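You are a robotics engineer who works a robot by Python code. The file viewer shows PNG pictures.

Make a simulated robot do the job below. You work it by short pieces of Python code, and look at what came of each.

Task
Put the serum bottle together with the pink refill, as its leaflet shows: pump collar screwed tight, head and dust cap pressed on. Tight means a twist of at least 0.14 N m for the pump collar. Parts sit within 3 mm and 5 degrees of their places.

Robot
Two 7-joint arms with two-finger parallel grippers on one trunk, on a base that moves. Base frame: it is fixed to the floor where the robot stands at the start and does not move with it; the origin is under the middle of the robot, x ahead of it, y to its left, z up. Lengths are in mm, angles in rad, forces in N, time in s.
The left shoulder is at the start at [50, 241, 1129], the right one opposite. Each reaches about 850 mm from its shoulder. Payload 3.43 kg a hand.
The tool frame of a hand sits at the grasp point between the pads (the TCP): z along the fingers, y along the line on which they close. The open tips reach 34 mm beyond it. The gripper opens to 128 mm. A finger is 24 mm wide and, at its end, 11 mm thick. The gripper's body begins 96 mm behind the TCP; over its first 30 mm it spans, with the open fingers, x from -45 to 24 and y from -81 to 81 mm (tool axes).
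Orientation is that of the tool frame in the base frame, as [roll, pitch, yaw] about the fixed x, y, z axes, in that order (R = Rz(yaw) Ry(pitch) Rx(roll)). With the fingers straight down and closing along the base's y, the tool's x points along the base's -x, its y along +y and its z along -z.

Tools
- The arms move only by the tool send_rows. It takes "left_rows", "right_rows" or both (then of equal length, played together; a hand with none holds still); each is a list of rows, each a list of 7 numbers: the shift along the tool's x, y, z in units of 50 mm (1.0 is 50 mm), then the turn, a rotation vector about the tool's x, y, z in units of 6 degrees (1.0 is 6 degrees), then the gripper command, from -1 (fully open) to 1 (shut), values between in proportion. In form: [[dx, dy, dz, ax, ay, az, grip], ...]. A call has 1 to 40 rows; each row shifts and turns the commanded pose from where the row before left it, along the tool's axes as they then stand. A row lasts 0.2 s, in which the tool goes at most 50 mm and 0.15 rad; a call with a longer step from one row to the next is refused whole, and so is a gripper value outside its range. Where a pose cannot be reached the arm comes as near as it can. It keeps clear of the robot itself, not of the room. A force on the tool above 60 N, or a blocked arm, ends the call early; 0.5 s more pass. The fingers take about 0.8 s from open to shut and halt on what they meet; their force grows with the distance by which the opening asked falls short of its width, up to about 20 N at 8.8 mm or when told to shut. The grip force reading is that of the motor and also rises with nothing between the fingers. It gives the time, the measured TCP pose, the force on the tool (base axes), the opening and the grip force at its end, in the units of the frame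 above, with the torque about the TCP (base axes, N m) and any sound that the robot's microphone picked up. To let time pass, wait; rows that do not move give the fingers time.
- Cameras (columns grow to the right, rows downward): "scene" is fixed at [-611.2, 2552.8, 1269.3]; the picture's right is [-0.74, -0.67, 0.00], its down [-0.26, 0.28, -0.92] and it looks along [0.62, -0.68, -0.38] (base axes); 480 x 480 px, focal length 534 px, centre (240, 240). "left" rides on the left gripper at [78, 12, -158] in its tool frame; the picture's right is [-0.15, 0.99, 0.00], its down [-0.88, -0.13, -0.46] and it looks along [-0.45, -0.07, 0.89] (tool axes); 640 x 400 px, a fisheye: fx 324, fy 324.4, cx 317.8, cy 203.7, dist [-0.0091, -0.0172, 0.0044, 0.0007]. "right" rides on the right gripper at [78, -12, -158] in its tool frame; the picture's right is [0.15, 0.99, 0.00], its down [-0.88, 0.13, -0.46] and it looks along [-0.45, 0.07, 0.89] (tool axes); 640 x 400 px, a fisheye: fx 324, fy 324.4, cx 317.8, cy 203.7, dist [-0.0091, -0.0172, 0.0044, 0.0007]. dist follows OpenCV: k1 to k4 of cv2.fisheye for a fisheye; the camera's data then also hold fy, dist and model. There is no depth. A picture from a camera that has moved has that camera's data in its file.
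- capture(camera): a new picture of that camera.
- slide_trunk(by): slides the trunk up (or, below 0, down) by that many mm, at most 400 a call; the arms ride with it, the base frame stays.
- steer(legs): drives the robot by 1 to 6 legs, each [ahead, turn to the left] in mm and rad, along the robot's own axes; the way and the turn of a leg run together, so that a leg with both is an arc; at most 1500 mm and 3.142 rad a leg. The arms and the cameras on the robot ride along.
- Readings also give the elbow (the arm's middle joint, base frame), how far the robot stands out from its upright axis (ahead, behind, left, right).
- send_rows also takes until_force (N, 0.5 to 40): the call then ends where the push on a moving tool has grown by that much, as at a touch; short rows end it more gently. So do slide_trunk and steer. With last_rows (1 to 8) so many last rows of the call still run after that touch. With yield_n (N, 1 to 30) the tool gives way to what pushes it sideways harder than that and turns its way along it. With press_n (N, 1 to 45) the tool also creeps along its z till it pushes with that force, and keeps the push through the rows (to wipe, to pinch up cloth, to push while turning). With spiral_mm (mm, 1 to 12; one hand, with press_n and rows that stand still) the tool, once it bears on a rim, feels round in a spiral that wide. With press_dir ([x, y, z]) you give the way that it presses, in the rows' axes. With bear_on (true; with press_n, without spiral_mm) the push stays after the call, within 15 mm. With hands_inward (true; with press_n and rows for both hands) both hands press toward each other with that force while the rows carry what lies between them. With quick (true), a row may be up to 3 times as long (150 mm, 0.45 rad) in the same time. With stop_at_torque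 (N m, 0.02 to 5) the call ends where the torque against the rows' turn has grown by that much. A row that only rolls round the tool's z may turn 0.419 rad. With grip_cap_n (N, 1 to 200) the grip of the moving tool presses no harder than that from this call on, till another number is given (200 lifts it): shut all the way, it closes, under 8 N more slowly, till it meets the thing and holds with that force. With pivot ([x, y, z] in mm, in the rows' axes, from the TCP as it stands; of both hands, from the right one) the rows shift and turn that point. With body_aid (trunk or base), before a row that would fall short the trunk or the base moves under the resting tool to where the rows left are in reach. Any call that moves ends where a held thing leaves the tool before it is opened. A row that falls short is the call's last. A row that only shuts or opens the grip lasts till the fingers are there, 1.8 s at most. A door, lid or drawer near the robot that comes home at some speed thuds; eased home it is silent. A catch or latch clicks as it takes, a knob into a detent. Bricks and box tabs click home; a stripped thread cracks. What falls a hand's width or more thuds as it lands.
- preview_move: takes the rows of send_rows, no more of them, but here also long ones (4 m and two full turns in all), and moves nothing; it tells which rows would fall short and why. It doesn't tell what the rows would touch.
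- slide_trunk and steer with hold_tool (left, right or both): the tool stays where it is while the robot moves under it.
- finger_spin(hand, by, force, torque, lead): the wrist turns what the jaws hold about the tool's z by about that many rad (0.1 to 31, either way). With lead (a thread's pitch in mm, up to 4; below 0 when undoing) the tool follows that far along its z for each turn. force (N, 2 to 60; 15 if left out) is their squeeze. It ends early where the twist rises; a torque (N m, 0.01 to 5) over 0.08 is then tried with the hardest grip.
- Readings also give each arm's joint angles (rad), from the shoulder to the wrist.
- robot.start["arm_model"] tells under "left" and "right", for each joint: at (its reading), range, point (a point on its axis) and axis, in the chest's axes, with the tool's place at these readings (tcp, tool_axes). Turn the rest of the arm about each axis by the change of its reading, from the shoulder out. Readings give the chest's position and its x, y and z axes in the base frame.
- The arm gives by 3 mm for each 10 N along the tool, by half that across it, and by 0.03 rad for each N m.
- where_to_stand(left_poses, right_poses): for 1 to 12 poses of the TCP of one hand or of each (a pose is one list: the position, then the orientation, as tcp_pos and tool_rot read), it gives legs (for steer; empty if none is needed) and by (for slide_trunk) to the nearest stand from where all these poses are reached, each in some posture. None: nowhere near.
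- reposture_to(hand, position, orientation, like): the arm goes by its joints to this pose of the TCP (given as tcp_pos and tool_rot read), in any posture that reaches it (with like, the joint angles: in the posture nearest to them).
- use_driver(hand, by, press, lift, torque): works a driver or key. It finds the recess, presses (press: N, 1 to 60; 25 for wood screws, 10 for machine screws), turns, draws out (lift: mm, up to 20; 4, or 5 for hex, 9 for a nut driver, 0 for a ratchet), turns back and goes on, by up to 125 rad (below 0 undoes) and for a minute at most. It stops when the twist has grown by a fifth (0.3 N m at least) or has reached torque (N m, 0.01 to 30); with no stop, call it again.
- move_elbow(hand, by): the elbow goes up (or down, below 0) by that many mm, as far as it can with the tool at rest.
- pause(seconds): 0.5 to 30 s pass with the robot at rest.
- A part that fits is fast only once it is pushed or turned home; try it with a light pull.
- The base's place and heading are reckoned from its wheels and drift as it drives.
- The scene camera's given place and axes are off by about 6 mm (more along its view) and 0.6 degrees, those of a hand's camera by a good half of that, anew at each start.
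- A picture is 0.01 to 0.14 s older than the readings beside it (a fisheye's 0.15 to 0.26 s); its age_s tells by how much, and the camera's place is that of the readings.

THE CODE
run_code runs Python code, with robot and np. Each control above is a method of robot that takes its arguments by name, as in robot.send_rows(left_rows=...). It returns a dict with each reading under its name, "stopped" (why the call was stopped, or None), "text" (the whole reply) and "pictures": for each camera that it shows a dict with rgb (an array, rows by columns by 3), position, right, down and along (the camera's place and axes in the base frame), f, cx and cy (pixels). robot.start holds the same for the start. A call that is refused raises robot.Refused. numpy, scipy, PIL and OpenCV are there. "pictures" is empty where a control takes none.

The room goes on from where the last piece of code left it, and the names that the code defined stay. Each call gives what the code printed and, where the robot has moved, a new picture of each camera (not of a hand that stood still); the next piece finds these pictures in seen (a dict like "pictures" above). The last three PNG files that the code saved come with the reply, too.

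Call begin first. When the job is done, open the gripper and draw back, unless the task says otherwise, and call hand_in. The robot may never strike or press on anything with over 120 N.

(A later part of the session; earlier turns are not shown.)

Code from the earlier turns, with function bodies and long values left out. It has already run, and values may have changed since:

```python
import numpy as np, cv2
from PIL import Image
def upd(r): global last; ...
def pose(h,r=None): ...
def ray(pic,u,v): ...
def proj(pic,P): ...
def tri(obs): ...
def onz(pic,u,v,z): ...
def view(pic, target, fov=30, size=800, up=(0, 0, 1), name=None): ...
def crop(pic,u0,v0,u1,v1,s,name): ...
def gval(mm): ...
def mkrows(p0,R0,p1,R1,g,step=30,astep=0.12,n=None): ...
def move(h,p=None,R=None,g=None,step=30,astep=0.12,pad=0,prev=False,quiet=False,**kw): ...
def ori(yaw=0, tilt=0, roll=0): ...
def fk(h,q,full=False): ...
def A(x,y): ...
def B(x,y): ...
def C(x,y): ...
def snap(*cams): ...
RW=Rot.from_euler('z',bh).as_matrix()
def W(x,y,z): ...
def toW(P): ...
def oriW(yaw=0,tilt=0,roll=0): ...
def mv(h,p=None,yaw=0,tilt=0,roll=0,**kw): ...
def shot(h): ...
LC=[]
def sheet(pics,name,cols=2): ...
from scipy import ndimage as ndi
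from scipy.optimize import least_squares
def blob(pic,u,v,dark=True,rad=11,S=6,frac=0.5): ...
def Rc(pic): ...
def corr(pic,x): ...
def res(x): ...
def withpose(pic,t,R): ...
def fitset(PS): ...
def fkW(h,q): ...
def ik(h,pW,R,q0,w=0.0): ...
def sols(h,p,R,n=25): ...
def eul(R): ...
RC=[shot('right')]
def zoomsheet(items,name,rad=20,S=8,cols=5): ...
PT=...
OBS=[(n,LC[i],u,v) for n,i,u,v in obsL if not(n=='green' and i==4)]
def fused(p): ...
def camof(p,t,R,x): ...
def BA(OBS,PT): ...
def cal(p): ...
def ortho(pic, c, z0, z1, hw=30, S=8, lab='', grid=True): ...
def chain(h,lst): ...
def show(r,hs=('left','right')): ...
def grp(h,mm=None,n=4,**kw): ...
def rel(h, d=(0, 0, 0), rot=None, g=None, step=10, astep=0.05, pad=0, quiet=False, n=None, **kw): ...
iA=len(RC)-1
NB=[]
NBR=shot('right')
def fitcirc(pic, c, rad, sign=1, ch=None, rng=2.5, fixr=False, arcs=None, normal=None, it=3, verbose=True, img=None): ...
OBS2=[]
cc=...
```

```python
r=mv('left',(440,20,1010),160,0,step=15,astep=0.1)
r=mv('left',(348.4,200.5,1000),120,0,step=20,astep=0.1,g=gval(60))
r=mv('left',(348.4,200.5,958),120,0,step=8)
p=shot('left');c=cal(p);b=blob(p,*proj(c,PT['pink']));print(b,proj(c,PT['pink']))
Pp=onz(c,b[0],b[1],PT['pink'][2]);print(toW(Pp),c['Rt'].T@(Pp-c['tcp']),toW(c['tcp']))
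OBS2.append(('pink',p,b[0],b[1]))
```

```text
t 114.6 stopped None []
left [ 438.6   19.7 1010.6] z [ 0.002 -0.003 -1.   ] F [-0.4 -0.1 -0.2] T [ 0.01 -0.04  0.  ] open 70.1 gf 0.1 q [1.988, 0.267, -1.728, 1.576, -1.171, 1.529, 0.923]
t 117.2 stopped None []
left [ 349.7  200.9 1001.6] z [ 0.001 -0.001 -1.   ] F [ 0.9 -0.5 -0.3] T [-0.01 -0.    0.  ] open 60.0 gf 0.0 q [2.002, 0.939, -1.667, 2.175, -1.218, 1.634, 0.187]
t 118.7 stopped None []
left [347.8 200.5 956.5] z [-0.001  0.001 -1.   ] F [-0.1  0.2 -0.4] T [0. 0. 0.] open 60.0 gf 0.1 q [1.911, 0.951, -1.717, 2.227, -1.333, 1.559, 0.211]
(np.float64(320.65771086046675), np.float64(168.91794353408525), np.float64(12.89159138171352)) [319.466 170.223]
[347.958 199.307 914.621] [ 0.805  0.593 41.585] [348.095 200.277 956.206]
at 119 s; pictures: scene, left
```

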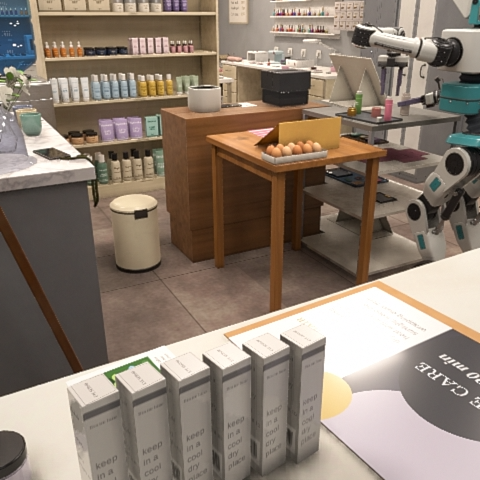

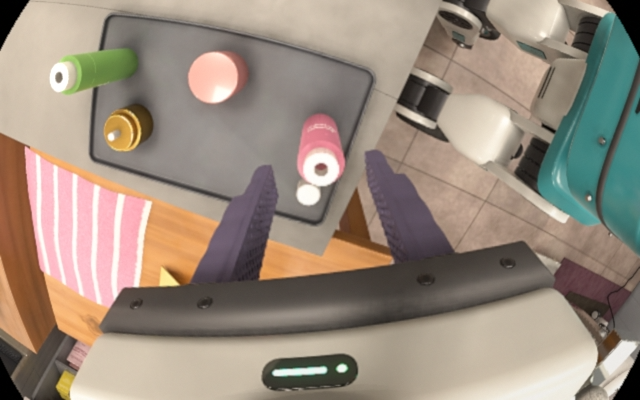

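```python
d=toW(Pp)-toW(c['tcp']);r=rel('left',(d[0]*.7,d[1]*.7,921.5-956.3),step=5,until_force=4)
grp('left',42,n=2)
p=shot('left');c=cal(p);b=blob(p,*proj(c,PT['pink']),rad=14);Pp=onz(c,b[0],b[1],PT['pink'][2]);print(b,toW(Pp),c['Rt'].T@(Pp-c['tcp']),toW(c['tcp']))
OBS2.append(('pink',p,b[0],b[1]))
grp('left',None,n=3,grip_cap_n=6)
grp('left',None,n=3,grip_cap_n=15)
p=shot('left');c=cal(p);b=blob(p,*proj(c,PT['pink']),rad=14);Pp=onz(c,b[0],b[1],PT['pink'][2]);print(b,toW(Pp),c['Rt'].T@(Pp-c['tcp']),toW(c['tcp']))
zgrip=toW(c['tcp'])[2]
```

```text
t 121.1 stopped None []
left [347.7 200.2 922. ] z [ 0.     0.001 -1.   ] F [ 0.8 -0.5 -1.1] T [ 0.01  0.01 -0.03] open 60.0 gf 0.1 q [1.859, 0.949, -1.787, 2.248, -1.428, 1.484, 0.229]
t 122.0 stopped None []
left [347.7 200.2 922. ] z [ 0.     0.001 -1.   ] F [-0.6 -1.  -0.6] T [ 0.   -0.01  0.03] open 41.8 gf 0.0 q [1.859, 0.949, -1.787, 2.248, -1.428, 1.484, 0.229]
(np.float64(319.45737599588796), np.float64(191.98515805705475), np.float64(15.144634590441163)) [348.233 200.755 914.621] [ 0.062 -0.562  6.29 ] [347.718 200.521 920.911]
t 124.3 stopped None []
left [347.7 200.2 922. ] z [ 0.     0.001 -1.   ] F [-0.4 -0.3  0. ] T [-0.06  0.01  0.03] open 33.4 gf 6.2 q [1.859, 0.949, -1.787, 2.248, -1.428, 1.484, 0.229]
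t 125.0 stopped None []
left [347.7 200.2 922. ] z [ 0.     0.001 -1.   ] F [-0.2 -0.1  0. ] T [0.01 0.05 0.02] open 32.8 gf 13.3 q [1.859, 0.949, -1.787, 2.248, -1.428, 1.484, 0.229]
(np.float64(320.4592182670256), np.float64(191.9114069199322), np.float64(15.377544591690343)) [347.719 200.477 914.621] [0.045 0.024 6.24 ] [347.719 200.523 920.861]
at 126 s; pictures: scene, left
```

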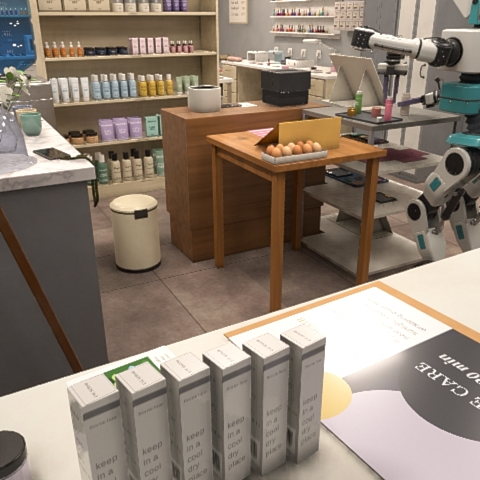

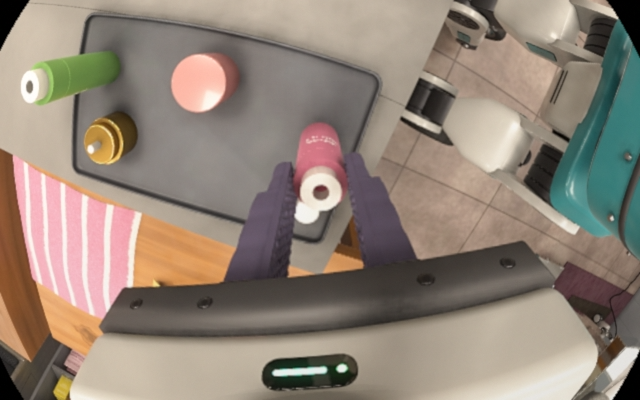

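```python
r=rel('left',(0,0,20),step=5)
r=rel('left',(0,0,115),step=20)
r=mv('left',(448.7,-4.2,1055),120,0,step=20)
r=mv('left',(448.7,-4.2,1037),120,0,step=6)
pl=shot('left');pr=shot('right');cl,cr=cal(pl),cal(pr)
print(blob(pl,320.5,192,rad=14),toW(cl['tcp']),RW.T@cl['Rt'][:,2])
N=PT['neck']
o=ortho(cr,N,880,975,hw=40,S=10);o['draw'](N,17.5);o['draw'](N,19.8)
o2=ortho(cl,N,880,975,hw=40,S=10);o2['draw'](N,17.5);o2['draw'](N,19.8)
base=cl['tcp']+cl['Rt']@[0,0,117.5]
for oo in (o,o2): oo['draw'](base,16.8,(255,255,0))
sheet([o,o2],'a.png')
```

```text
t 126.8 stopped None []
left [348.2 201.5 941. ] z [ 0.     0.001 -1.   ] F [ 0.6 -0.1 -0.5] T [-0.02 -0.02  0.02] open 32.6 gf 13.4 q [1.894, 0.951, -1.751, 2.239, -1.372, 1.525, 0.218]
t 128.3 stopped None []
left [ 349.5  201.4 1057.1] z [ 0.     0.001 -1.   ] F [ 0.3 -0.2 -1.4] T [ 0.01  0.03 -0.01] open 32.6 gf 13.7 q [2.084, 0.904, -1.587, 2.093, -1.1, 1.744, 0.18]
t 131.2 stopped None []
left [ 448.6   -5.7 1053.5] z [ 0.     0.001 -1.   ] F [-1.  -0.8 -2.3] T [-0.04 -0.01  0.  ] open 32.6 gf 14.0 q [1.997, 0.164, -1.63, 1.4, -1.159, 1.656, 0.194]
t 132.0 stopped None []
left [ 447.1   -4.8 1036.8] z [ 0.     0.001 -1.   ] F [-0.7  0.5 -0.5] T [ 0.02 -0.03 -0.01] open 32.6 gf 13.6 q [1.972, 0.175, -1.644, 1.433, -1.178, 1.625, 0.206]
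(np.float64(320.3663508365881), np.float64(192.18697863927866), np.float64(15.636411364321509)) [ 448.263   -3.979 1036.545] [ 0.     0.001 -1.   ]
at 133 s; pictures: scene, left, a.png
```

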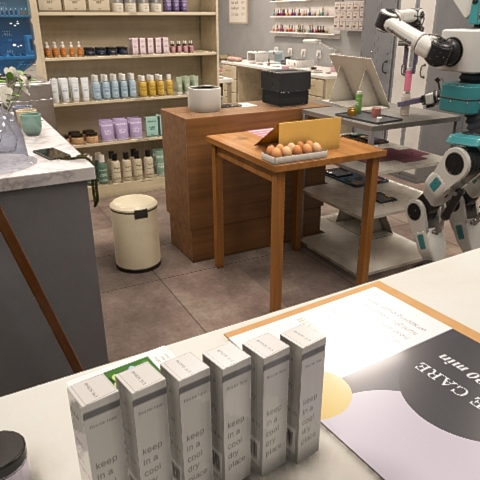

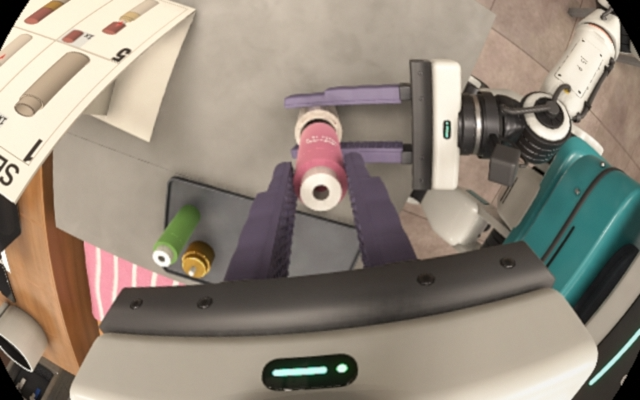

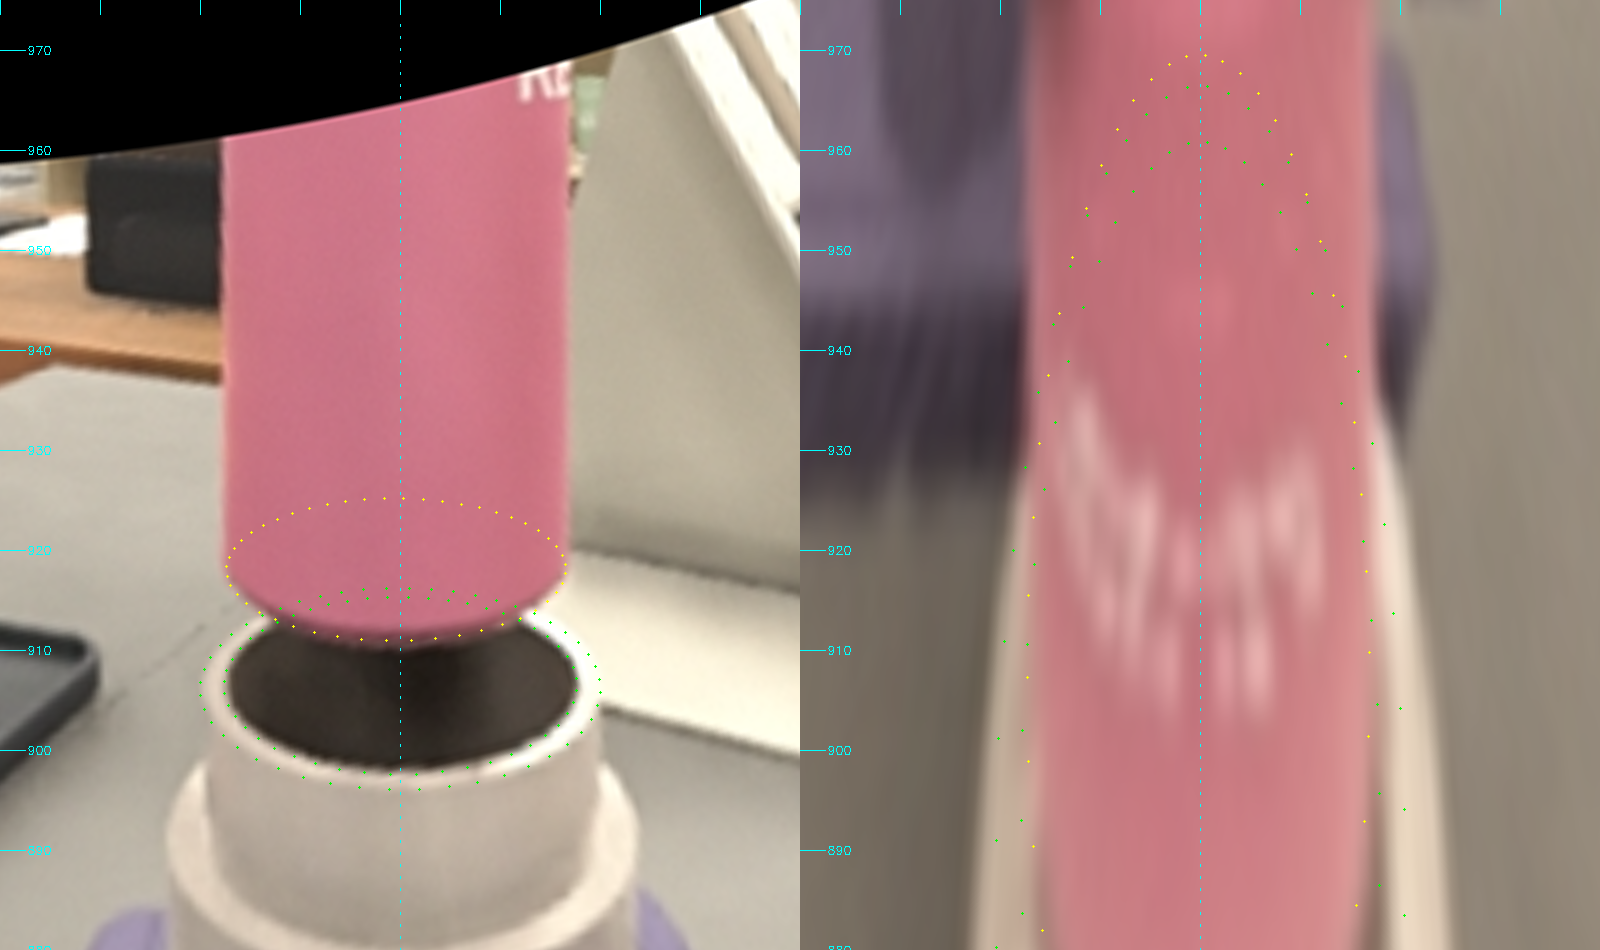

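```python
d=RW.T@(0.65*o['rt']+0.8*o2['rt']);print(d)
r=rel('left',(d[0],d[1],-7.5),step=3)
def look2(z0=880,z1=945,hw=32,S=12,fov=14,tz=0):
    global pl,pr,cl,cr,o,rtL,rtR
    pl=shot('left');pr=shot('right');cl,cr=cal(pl),cal(pr)
    o=ortho(cr,N,z0,z1,hw=hw,S=S);rtR=o['rt']
    v=view(cl,N+[0,0,tz],fov,int((z1-z0)*S));rtL=v['right'];sc=v['f']/np.linalg.norm(N+[0,0,tz]-cl['position'])
    im=v['rgb'].copy();n=im.shape[0]
    for y in range(0,n,12): cv2.line(im,(n//2,y),(n//2,y+2),(0,255,255),1)
    Image.fromarray(np.hstack([o['rgb'],im])).save('a.png');print('left view px/mm',round(sc,2),'left centre col',o['rgb'].shape[1]+n//2,'tcp',toW(cl['tcp']).round(2),'rtR',RW.T@rtR,'rtL',RW.T@rtL)
look2()
```

```text
[ 0.99  -0.292  0.   ]
t 134.1 stopped None []
left [ 448.8   -5.3 1029.7] z [ 0.     0.001 -1.   ] F [ 0.1 -0.1 -0.6] T [ 0.03  0.02 -0.03] open 32.6 gf 13.5 q [1.962, 0.175, -1.651, 1.438, -1.187, 1.613, 0.209]
left view px/mm 10.67 left centre col 1158 tcp [ 448.68   -5.23 1029.69] rtR [ 0.387 -0.922  0.   ] rtL [0.924 0.384 0.   ]
at 135 s; pictures: scene, left, a.png
```

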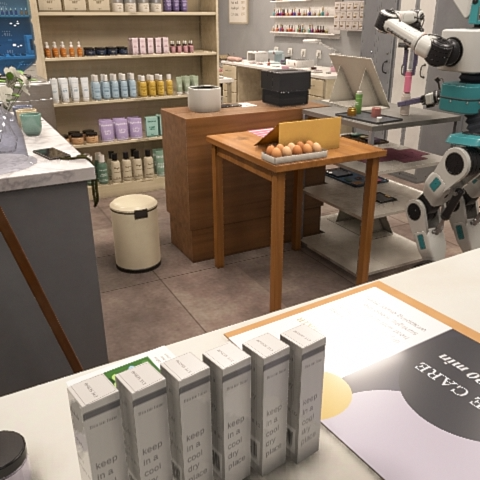

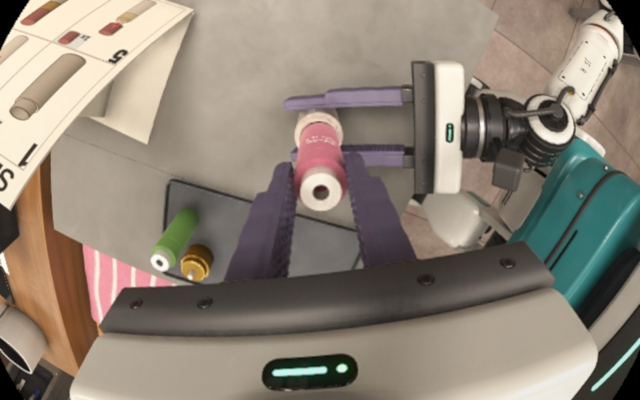

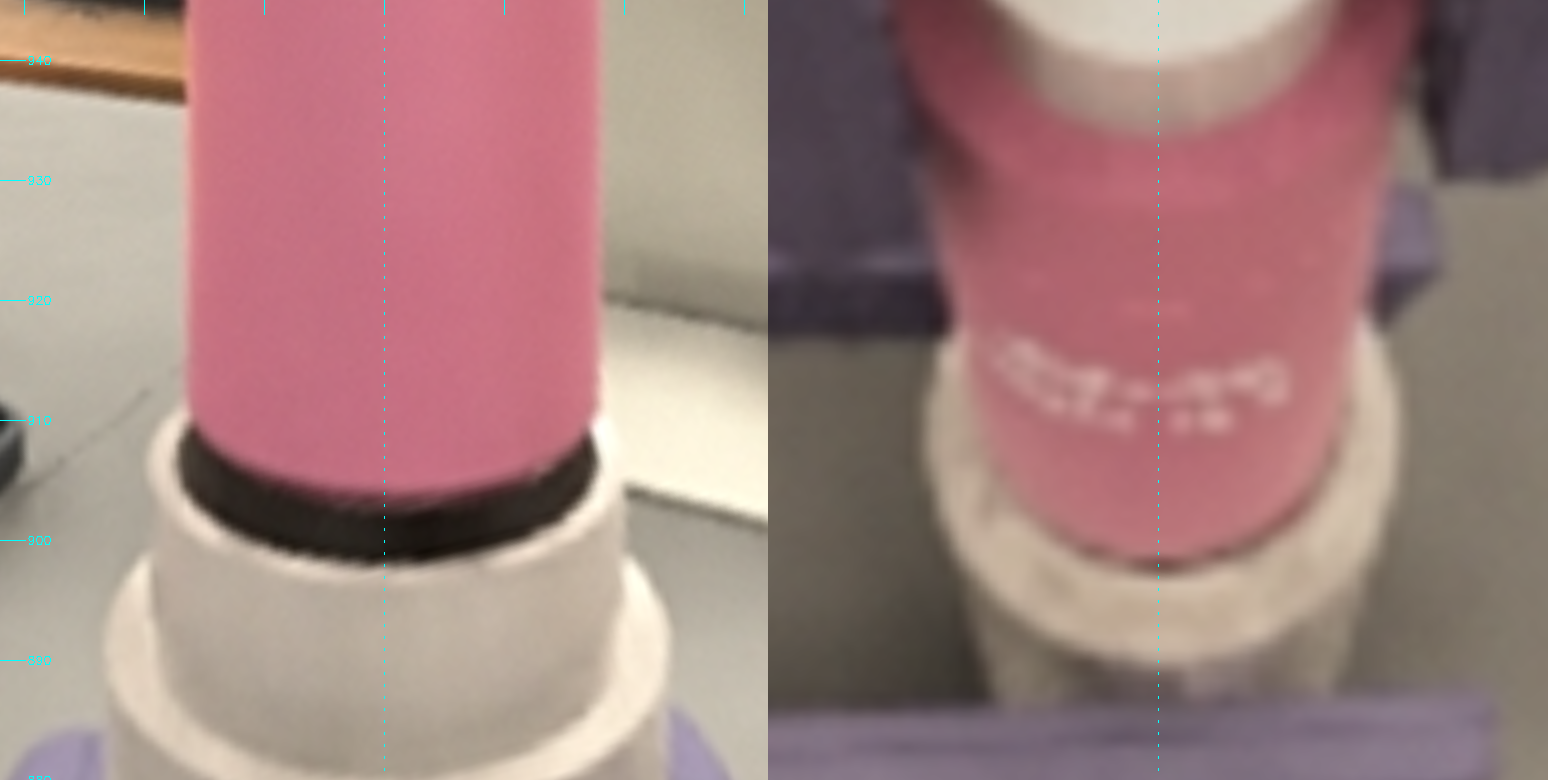

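```python
d=RW.T@(-0.5*rtR+0.3*rtL)
r=rel('left',(d[0],d[1],-1),step=3)
r=rel('left',(0,0,-14),step=1.5,until_force=3)
look2()
```

```text
t 135.5 stopped None []
left [ 449.    -5.2 1028.6] z [ 0.     0.001 -1.   ] F [-0.6  0.3 -0.9] T [-0.    0.06  0.01] open 32.6 gf 13.4 q [1.96, 0.175, -1.653, 1.44, -1.189, 1.611, 0.211]
t 137.8 stopped None []
left [ 448.7   -2.6 1015.2] z [ 0.     0.001 -1.   ] F [-0.5  0.1 -0.4] T [-0.    0.03  0.03] open 32.6 gf 13.1 q [1.939, 0.18, -1.665, 1.461, -1.208, 1.587, 0.218]
left view px/mm 11.21 left centre col 1158 tcp [ 449.3    -3.83 1015.09] rtR [ 0.387 -0.922  0.   ] rtL [0.918 0.396 0.   ]
at 139 s; pictures: scene, left, a.png
```

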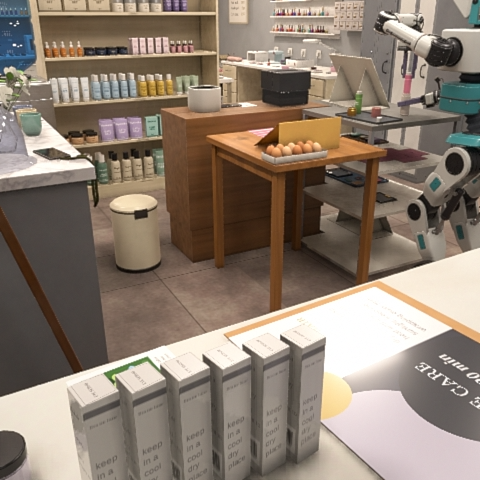

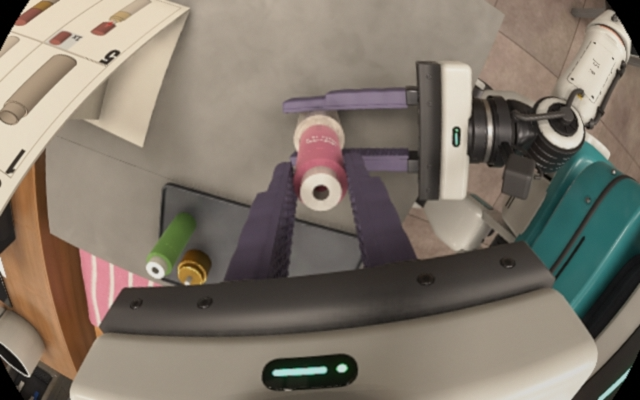

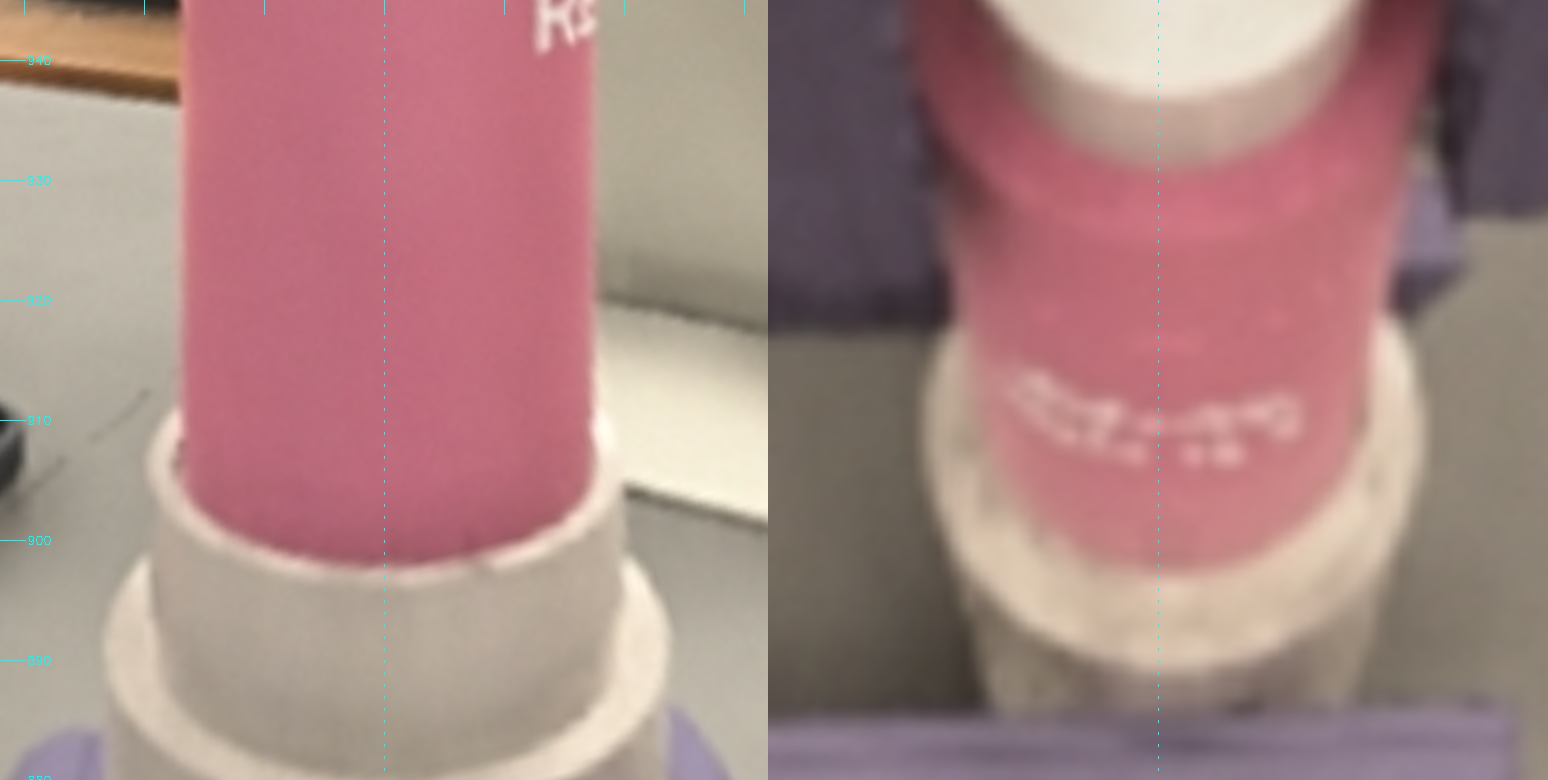

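```python
r=rel('left',(0,0,-66),step=4,until_force=4)
look2()
```

```text
t 142.6 stopped None []
left [449.3  -3.3 948.3] z [ 0.     0.001 -1.   ] F [-0.3 -0.1 -0.9] T [-0.03 -0.02 -0.01] open 32.6 gf 12.9 q [1.85, 0.187, -1.751, 1.522, -1.288, 1.464, 0.248]
left view px/mm 14.45 left centre col 1158 tcp [449.77  -4.   947.93] rtR [ 0.386 -0.922  0.   ] rtL [0.916 0.401 0.   ]
at 144 s; pictures: scene, left, a.png
```

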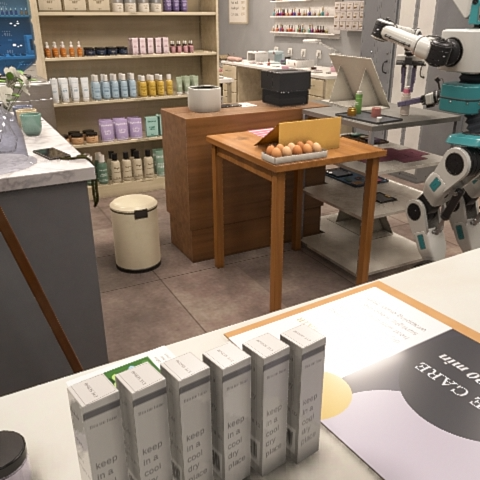

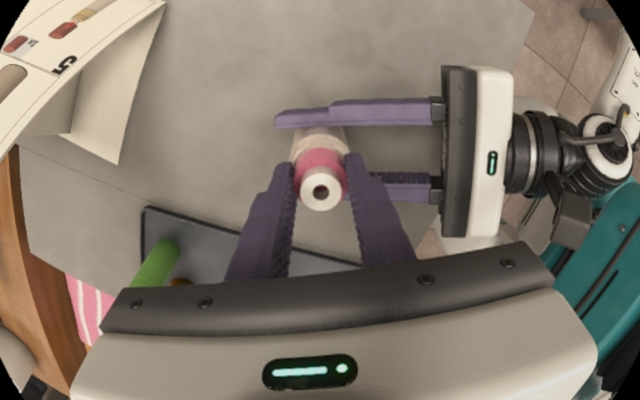

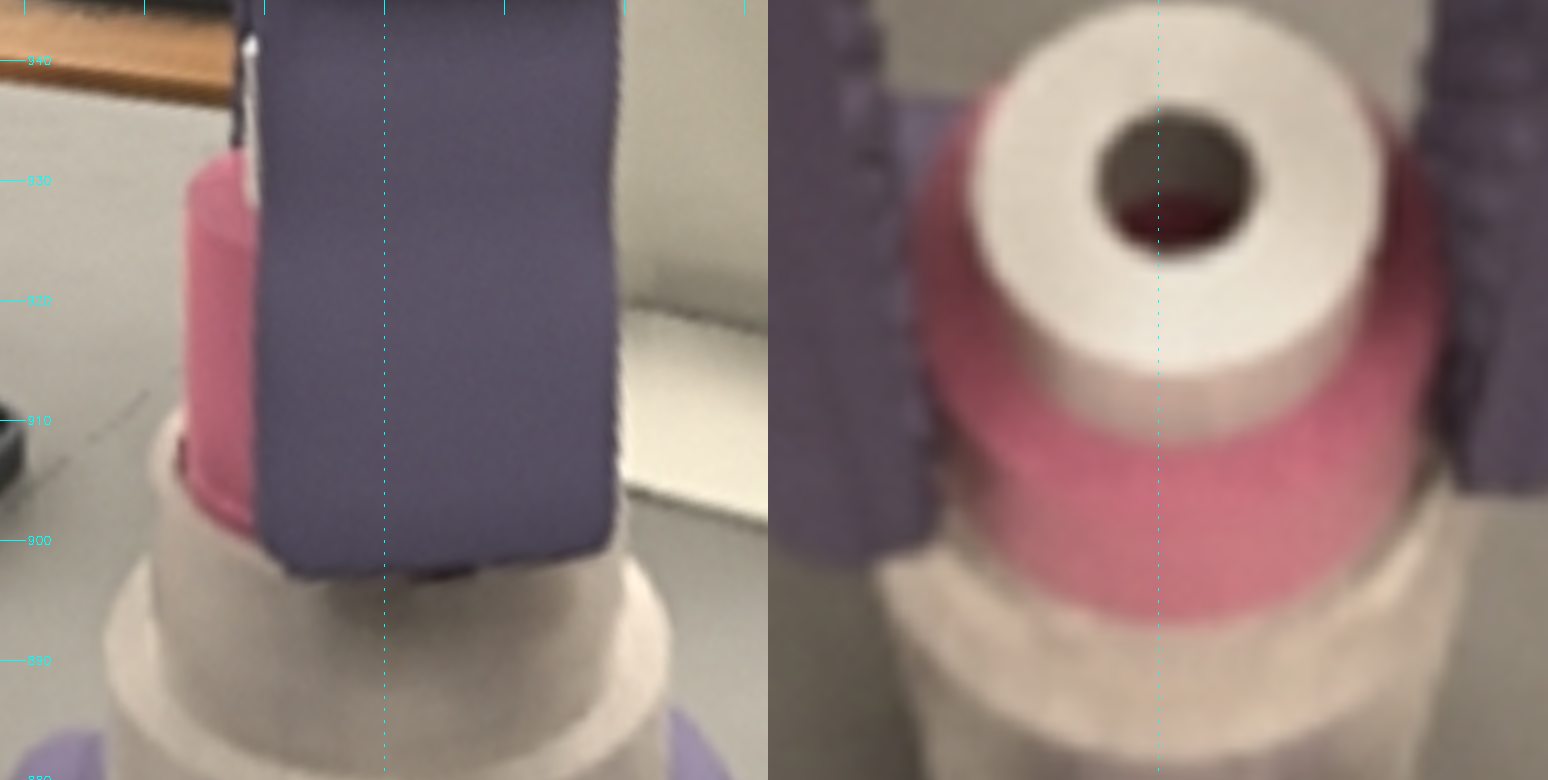

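```python
r=rel('left',(0,0,-5),step=1,until_force=2.5)
r=grp('left',36,n=4)
r=grp('left',50,n=2)
r=rel('left',(0,0,25),step=8)
look2()
```

```text
t 145.0 stopped None []
left [448.3  -4.1 941.9] z [ 0.     0.001 -1.   ] F [ 0.6  0.1 -0.9] T [-0.02  0.   -0.02] open 32.6 gf 13.4 q [1.843, 0.188, -1.754, 1.529, -1.295, 1.456, 0.253]
t 145.9 stopped None []
left [448.2  -4.  941.9] z [ 0.     0.001 -1.   ] F [-0.4  0.9 -0.3] T [-0.   -0.02  0.  ] open 35.9 gf 0.0 q [1.843, 0.188, -1.754, 1.529, -1.295, 1.457, 0.253]
t 146.9 stopped None []
left [448.3  -4.1 941.9] z [ 0.     0.001 -1.   ] F [ 0.4  0.4 -0.7] T [-0.03 -0.    0.  ] open 49.9 gf 0.1 q [1.843, 0.188, -1.754, 1.529, -1.295, 1.457, 0.253]
t 148.2 stopped None []
left [449.1  -5.  967.9] z [ 0.     0.001 -1.   ] F [ 0.2 -0.9  0.1] T [ 0.01 -0.04 -0.01] open 49.9 gf 0.0 q [1.878, 0.188, -1.724, 1.511, -1.262, 1.499, 0.241]
left view px/mm 13.31 left centre col 1158 tcp [449.18  -4.65 967.85] rtR [ 0.387 -0.922  0.   ] rtL [0.92  0.392 0.   ]
at 149 s; pictures: scene, left, a.png
```

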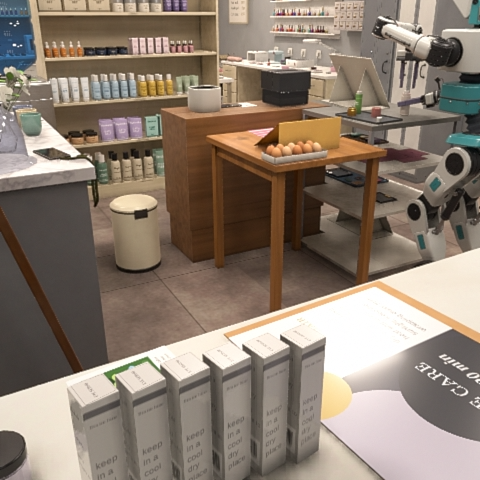

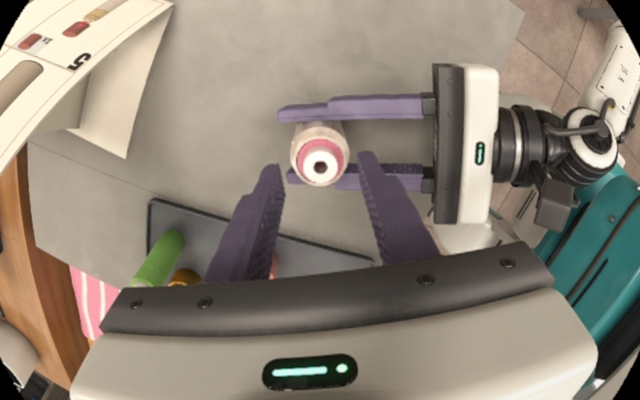

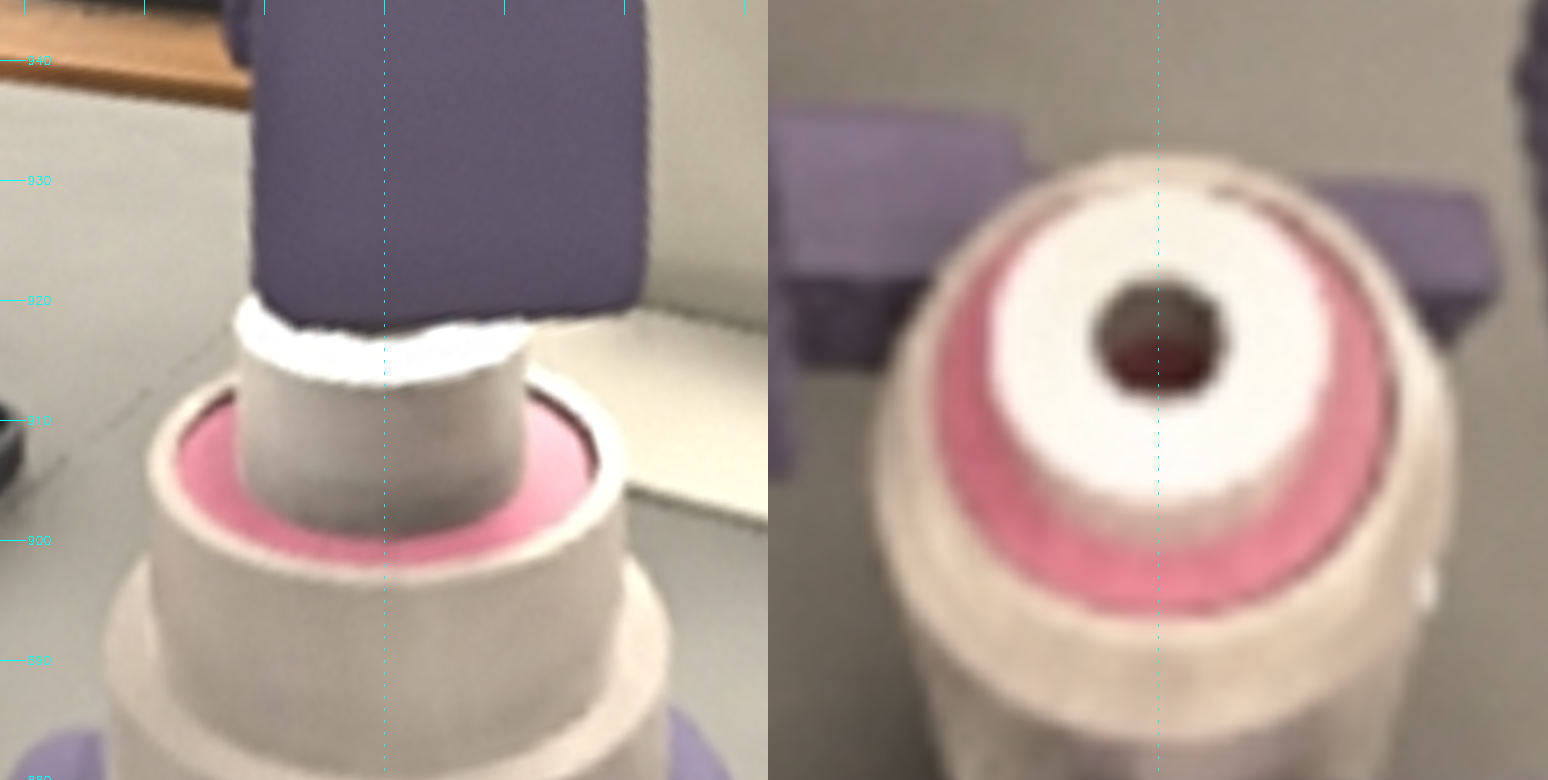

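```python
r=grp('left',4,n=4)
r=rel('left',(0,0,-10),step=3,until_force=3)
r=rel('left',(0,0,-10),step=0.7,until_force=7)
r=upd(robot.pause(seconds=0.6));show(r)
r=rel('left',(0,0,30),step=8)
look2()
```

```text
t 152.5 stopped None []
left [449.   -5.1 967.9] z [ 0.     0.001 -1.   ] F [ 0.1 -0.4  0.7] T [-0.03 -0.   -0.03] open 4.0 gf 0.0 q [1.878, 0.187, -1.724, 1.51, -1.262, 1.499, 0.241]
t 153.8 stopped None []
left [448.2  -4.5 958.5] z [ 0.     0.001 -1.   ] F [ 0.5 -1.2  0.1] T [-0.01 -0.01  0.  ] open 4.0 gf 0.1 q [1.864, 0.188, -1.735, 1.517, -1.276, 1.485, 0.246]
t 156.6 stopped stopped in row 12 (left hand): the force on the tool changed by as much as was asked; the commanded pose now lies on the row's line, as far along as the tool got ["stopped in row 12 (left hand): the force on the tool changed by as much as was asked; the commanded pose now lies on the row's line, as far along as the tool got"]
left [447.8  -3.3 953.9] z [ 0.     0.001 -1.   ] F [ 0.2 -0.3  0.7] T [ 0.02 -0.   -0.03] open 4.0 gf 0.4 q [1.857, 0.188, -1.738, 1.522, -1.283, 1.478, 0.25]
t 157.2 stopped None []
left [447.8  -3.3 953.9] z [ 0.     0.001 -1.   ] F [-0.4  0.1  1.3] T [0.01 0.01 0.  ] open 4.0 gf 0.2 q [1.857, 0.188, -1.738, 1.524, -1.283, 1.478, 0.25]
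right [445.4  -5.1 862.1] z [ 0.856  0.45  -0.256] F [ 0.1  0.  -0.2] T [ 0.05  0.01 -0.01] open 45.0 gf 19.7 q [0.126, 0.454, -0.925, 2.208, -0.442, -0.822, -2.332]
t 158.4 stopped None []
left [449.   -3.6 983.5] z [ 0.001 -0.001 -1.   ] F [0.4 0.  0.3] T [ 0.01  0.   -0.01] open 4.0 gf 0.0 q [1.899, 0.187, -1.702, 1.496, -1.243, 1.531, 0.234]
left view px/mm 12.54 left centre col 1158 tcp [449.19  -3.89 983.68] rtR [ 0.387 -0.922  0.   ] rtL [0.919 0.395 0.   ]
at 159 s; pictures: scene, left, a.png
```

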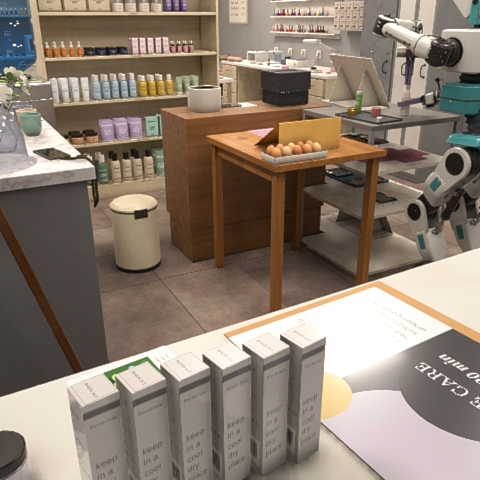

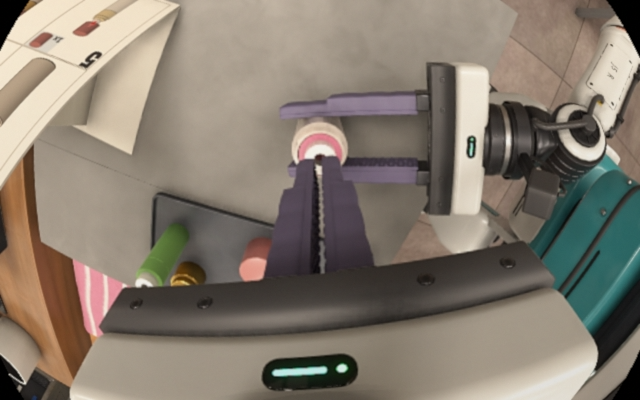

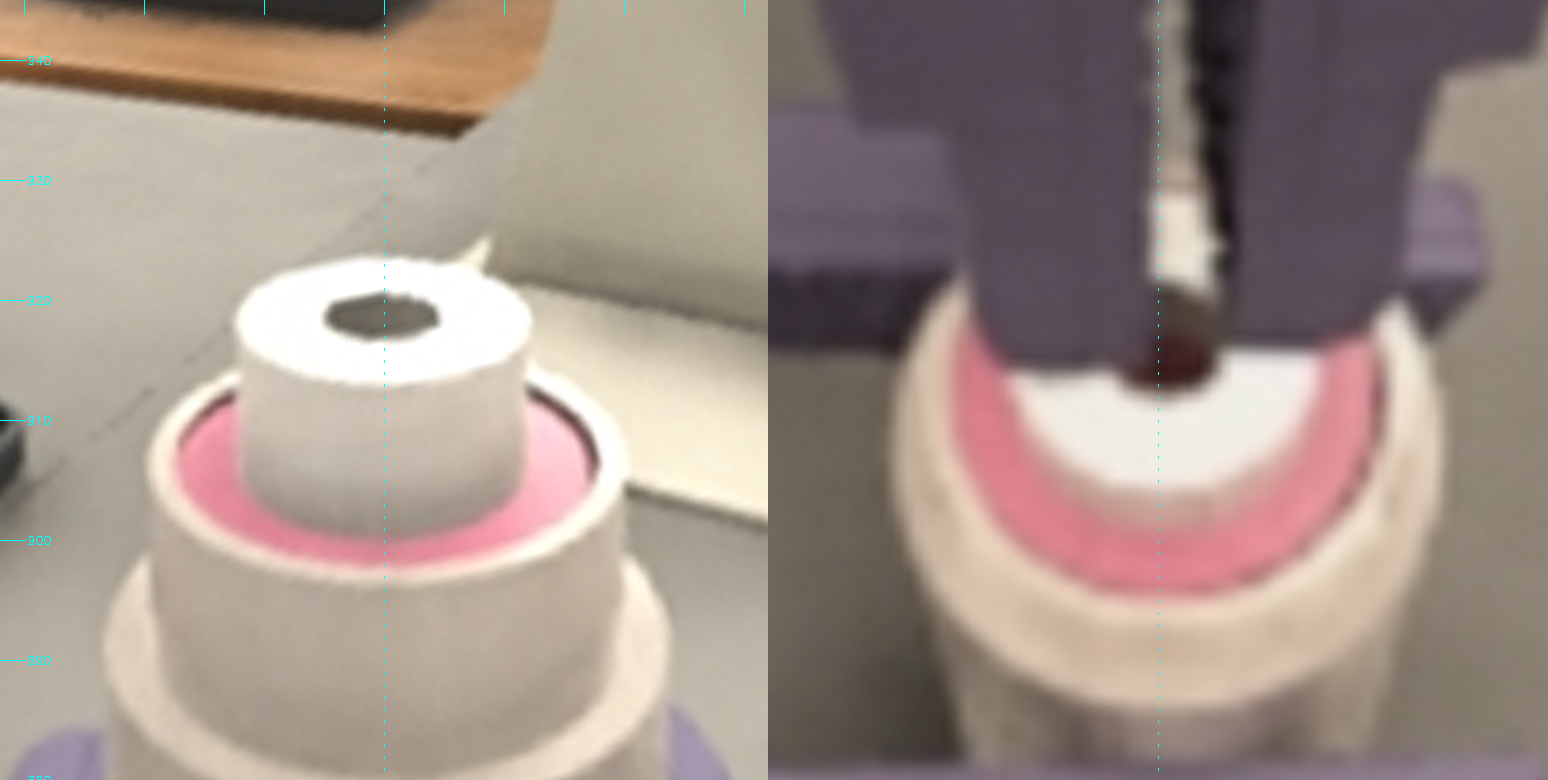

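```python
r=mv('left',(480,120,1000),118,0,step=20,g=gval(66))
r=mv('left',(543.7,259,985),115,0,step=20)
r=mv('left',(543.7,259,900),115,0,step=10,until_force=5)
p=shot('left');c=cal(p);uv=proj(c,PT['stem']);print(uv)
zoomsheet([(p,uv,'stem')],'a.png',rad=50,S=8,cols=1)
```

```text
t 161.2 stopped None []
left [ 481.1  119.7 1000.4] z [-0.004 -0.003 -1.   ] F [-0.2  0.2 -0.2] T [ 0.03 -0.02  0.  ] open 66.1 gf 0.2 q [1.909, 0.506, -1.698, 1.581, -1.269, 1.606, -0.021]
t 163.3 stopped None []
left [541.8 258.2 984.6] z [-0.002  0.001 -1.   ] F [-0.5 -0.4  0.6] T [ 0.01 -0.01  0.01] open 66.1 gf 0.1 q [1.866, 0.696, -1.749, 1.358, -1.354, 1.634, -0.494]
t 167.1 stopped None []
left [543.8 259.4 900.4] z [ 0.     0.003 -1.   ] F [0.6 0.1 0.9] T [0.02 0.02 0.02] open 66.1 gf 0.1 q [1.723, 0.712, -1.785, 1.398, -1.44, 1.478, -0.468]
[321.777 168.268]
at 168 s; pictures: scene, left, a.png
```

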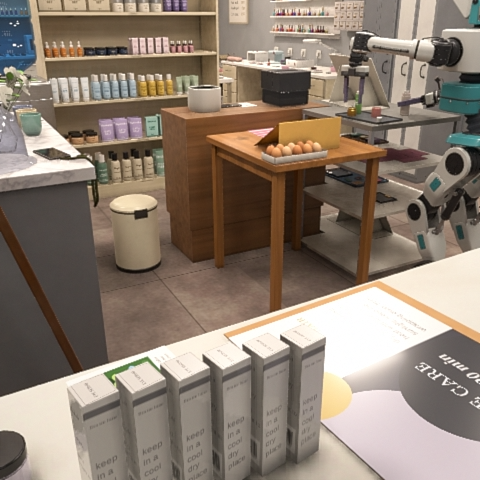

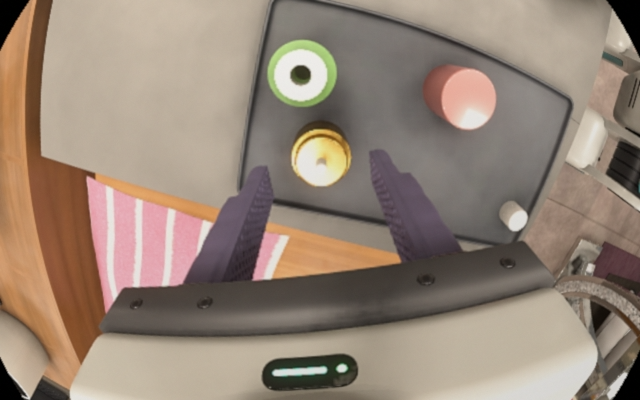

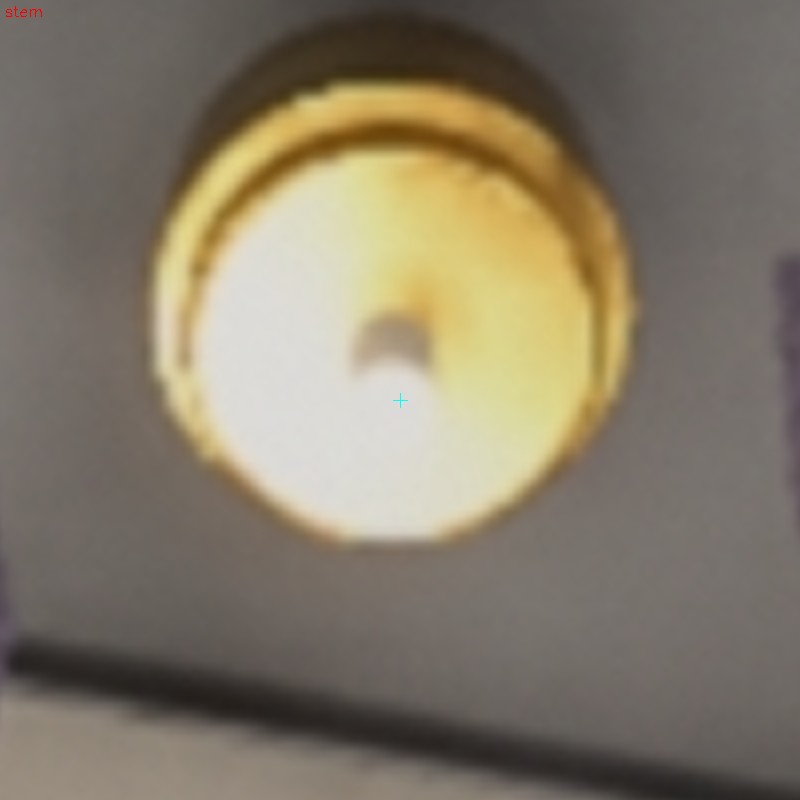

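```python
cc,rr=fitcirc(c,[*PT['stem'][:2],841.7],19,sign=-1,arcs=[(-180,180)]);print('in tool',c['Rt'].T@(cc-c['tcp']))
r=rel('left',(0,0,843.5-toW(c['tcp'])[2]),step=5,until_force=4)
grp('left',55,n=2)
p=shot('left');c=cal(p);uv=proj(c,PT['stem']);print(uv,toW(c['tcp']))
cc,rr=fitcirc(c,[*PT['stem'][:2],841.7],19,sign=-1,arcs=[(-180,180)]);print('in tool',c['Rt'].T@(cc-c['tcp']))
zoomsheet([(p,uv,'stem')],'a.png',rad=60,S=7,cols=1)
```

```text
circle [544.25 259.65 841.7 ] dia 37.46 mad 0.26 n 120
in tool [-0.139  0.565 58.775]
t 170.4 stopped None []
left [545.5 258.5 843.4] z [ 0.     0.003 -1.   ] F [ 0.4 -0.7  0.1] T [-0.01 -0.04  0.01] open 66.1 gf 0.1 q [1.644, 0.696, -1.845, 1.381, -1.475, 1.361, -0.468]
t 171.2 stopped None []
left [545.5 258.7 843.5] z [ 0.     0.003 -1.   ] F [ 0.3  0.  -0.8] T [-0.04 -0.    0.02] open 55.0 gf 0.2 q [1.644, 0.696, -1.845, 1.381, -1.475, 1.361, -0.468]
[324.785 208.855] [546.052 258.704 843.465]
circle [544.4  258.61 841.7 ] dia 37.83 mad 0.24 n 113
in tool [-0.612  1.541  1.765]
at 172 s; pictures: scene, left, a.png
```

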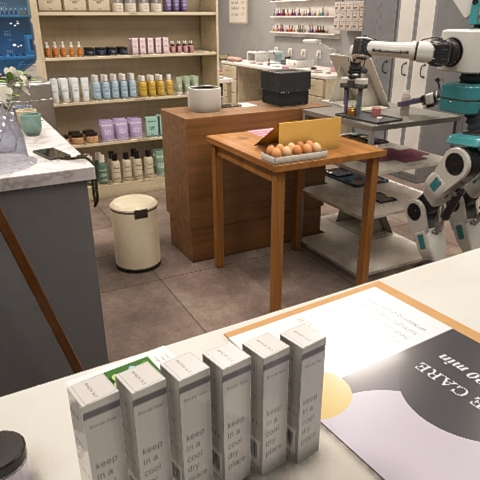

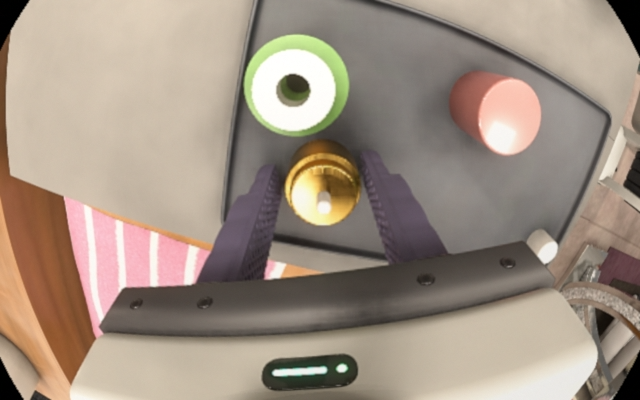

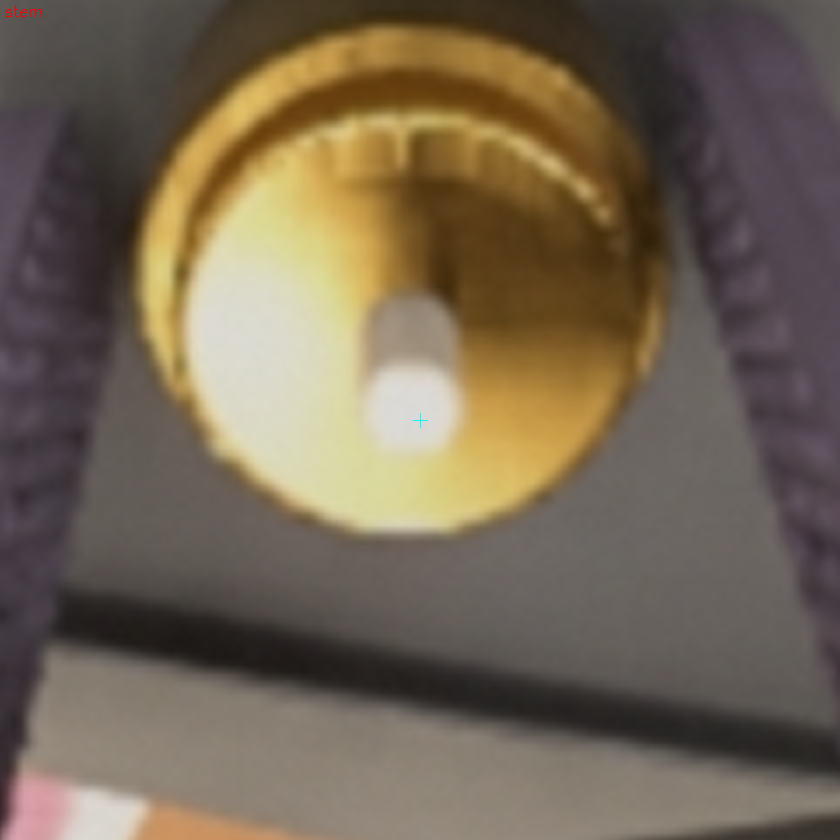

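```python
Ps=onz(c,uv[0]-1.0,uv[1]-1.7,856.3);print(c['Rt'].T@(Ps-c['tcp']))
d=RW.T@c['Rt']@np.array([-0.3,1.4,0]);r=rel('left',d)
grp('left',None,n=3,grip_cap_n=6)
grp('left',None,n=3,grip_cap_n=200)
p=shot('left');c=cal(p);zc=toW(c['tcp'])[2];print(zc)
cc,rr=fitcirc(c,[*PT['stem'][:2],841.7],19,sign=-1,arcs=[(-180,180)]);print('in tool',c['Rt'].T@(cc-c['tcp']))
pcol0=p
r=rel('left',(0,0,20),step=5)
r=rel('left',(0,0,125),step=15)
p=shot('left');c=cal(p)
zoomsheet([(pcol0,(321,195),'before'),(p,(321,195),'after')],'a.png',rad=60,S=7,cols=2)
```

```text
[ -0.212   1.591 -12.837]
t 172.2 stopped None []
left [542.1 258.8 844.5] z [ 0.     0.003 -1.   ] F [ 0.1  0.1 -0.4] T [-0.01  0.04 -0.02] open 55.0 gf 0.0 q [1.644, 0.7, -1.845, 1.389, -1.477, 1.361, -0.463]
t 174.0 stopped None []
left [542.2 258.8 844.6] z [ 0.     0.003 -1.   ] F [ 0.4 -0.4 -0.2] T [ 0.01 -0.01 -0.01] open 45.8 gf 4.5 q [1.644, 0.7, -1.845, 1.389, -1.477, 1.361, -0.463]
t 174.7 stopped None []
left [542.2 258.8 844.6] z [ 0.     0.003 -1.   ] F [-0.5 -0.6  0.3] T [0.02 0.01 0.01] open 45.2 gf 19.3 q [1.644, 0.7, -1.845, 1.389, -1.477, 1.361, -0.463]
844.6484263180791
circle [542.87 259.54 841.7 ] dia 37.82 mad 0.26 n 114
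in tool [-0.774 -0.211  2.951]
t 176.3 stopped None []
left [543.2 258.2 864.4] z [ 0.     0.003 -1.   ] F [ 0.6 -0.5  0.1] T [ 0.02 -0.03 -0.02] open 45.2 gf 19.1 q [1.677, 0.707, -1.829, 1.4, -1.461, 1.401, -0.461]
t 178.5 stopped None []
left [543.4 257.3 990.4] z [ 0.     0.003 -1.   ] F [-0.1 -0.  -1.5] T [-0.03 -0.04 -0.01] open 45.2 gf 18.5 q [1.883, 0.689, -1.761, 1.351, -1.344, 1.637, -0.489]
at 179 s; pictures: scene, left, a.png
```

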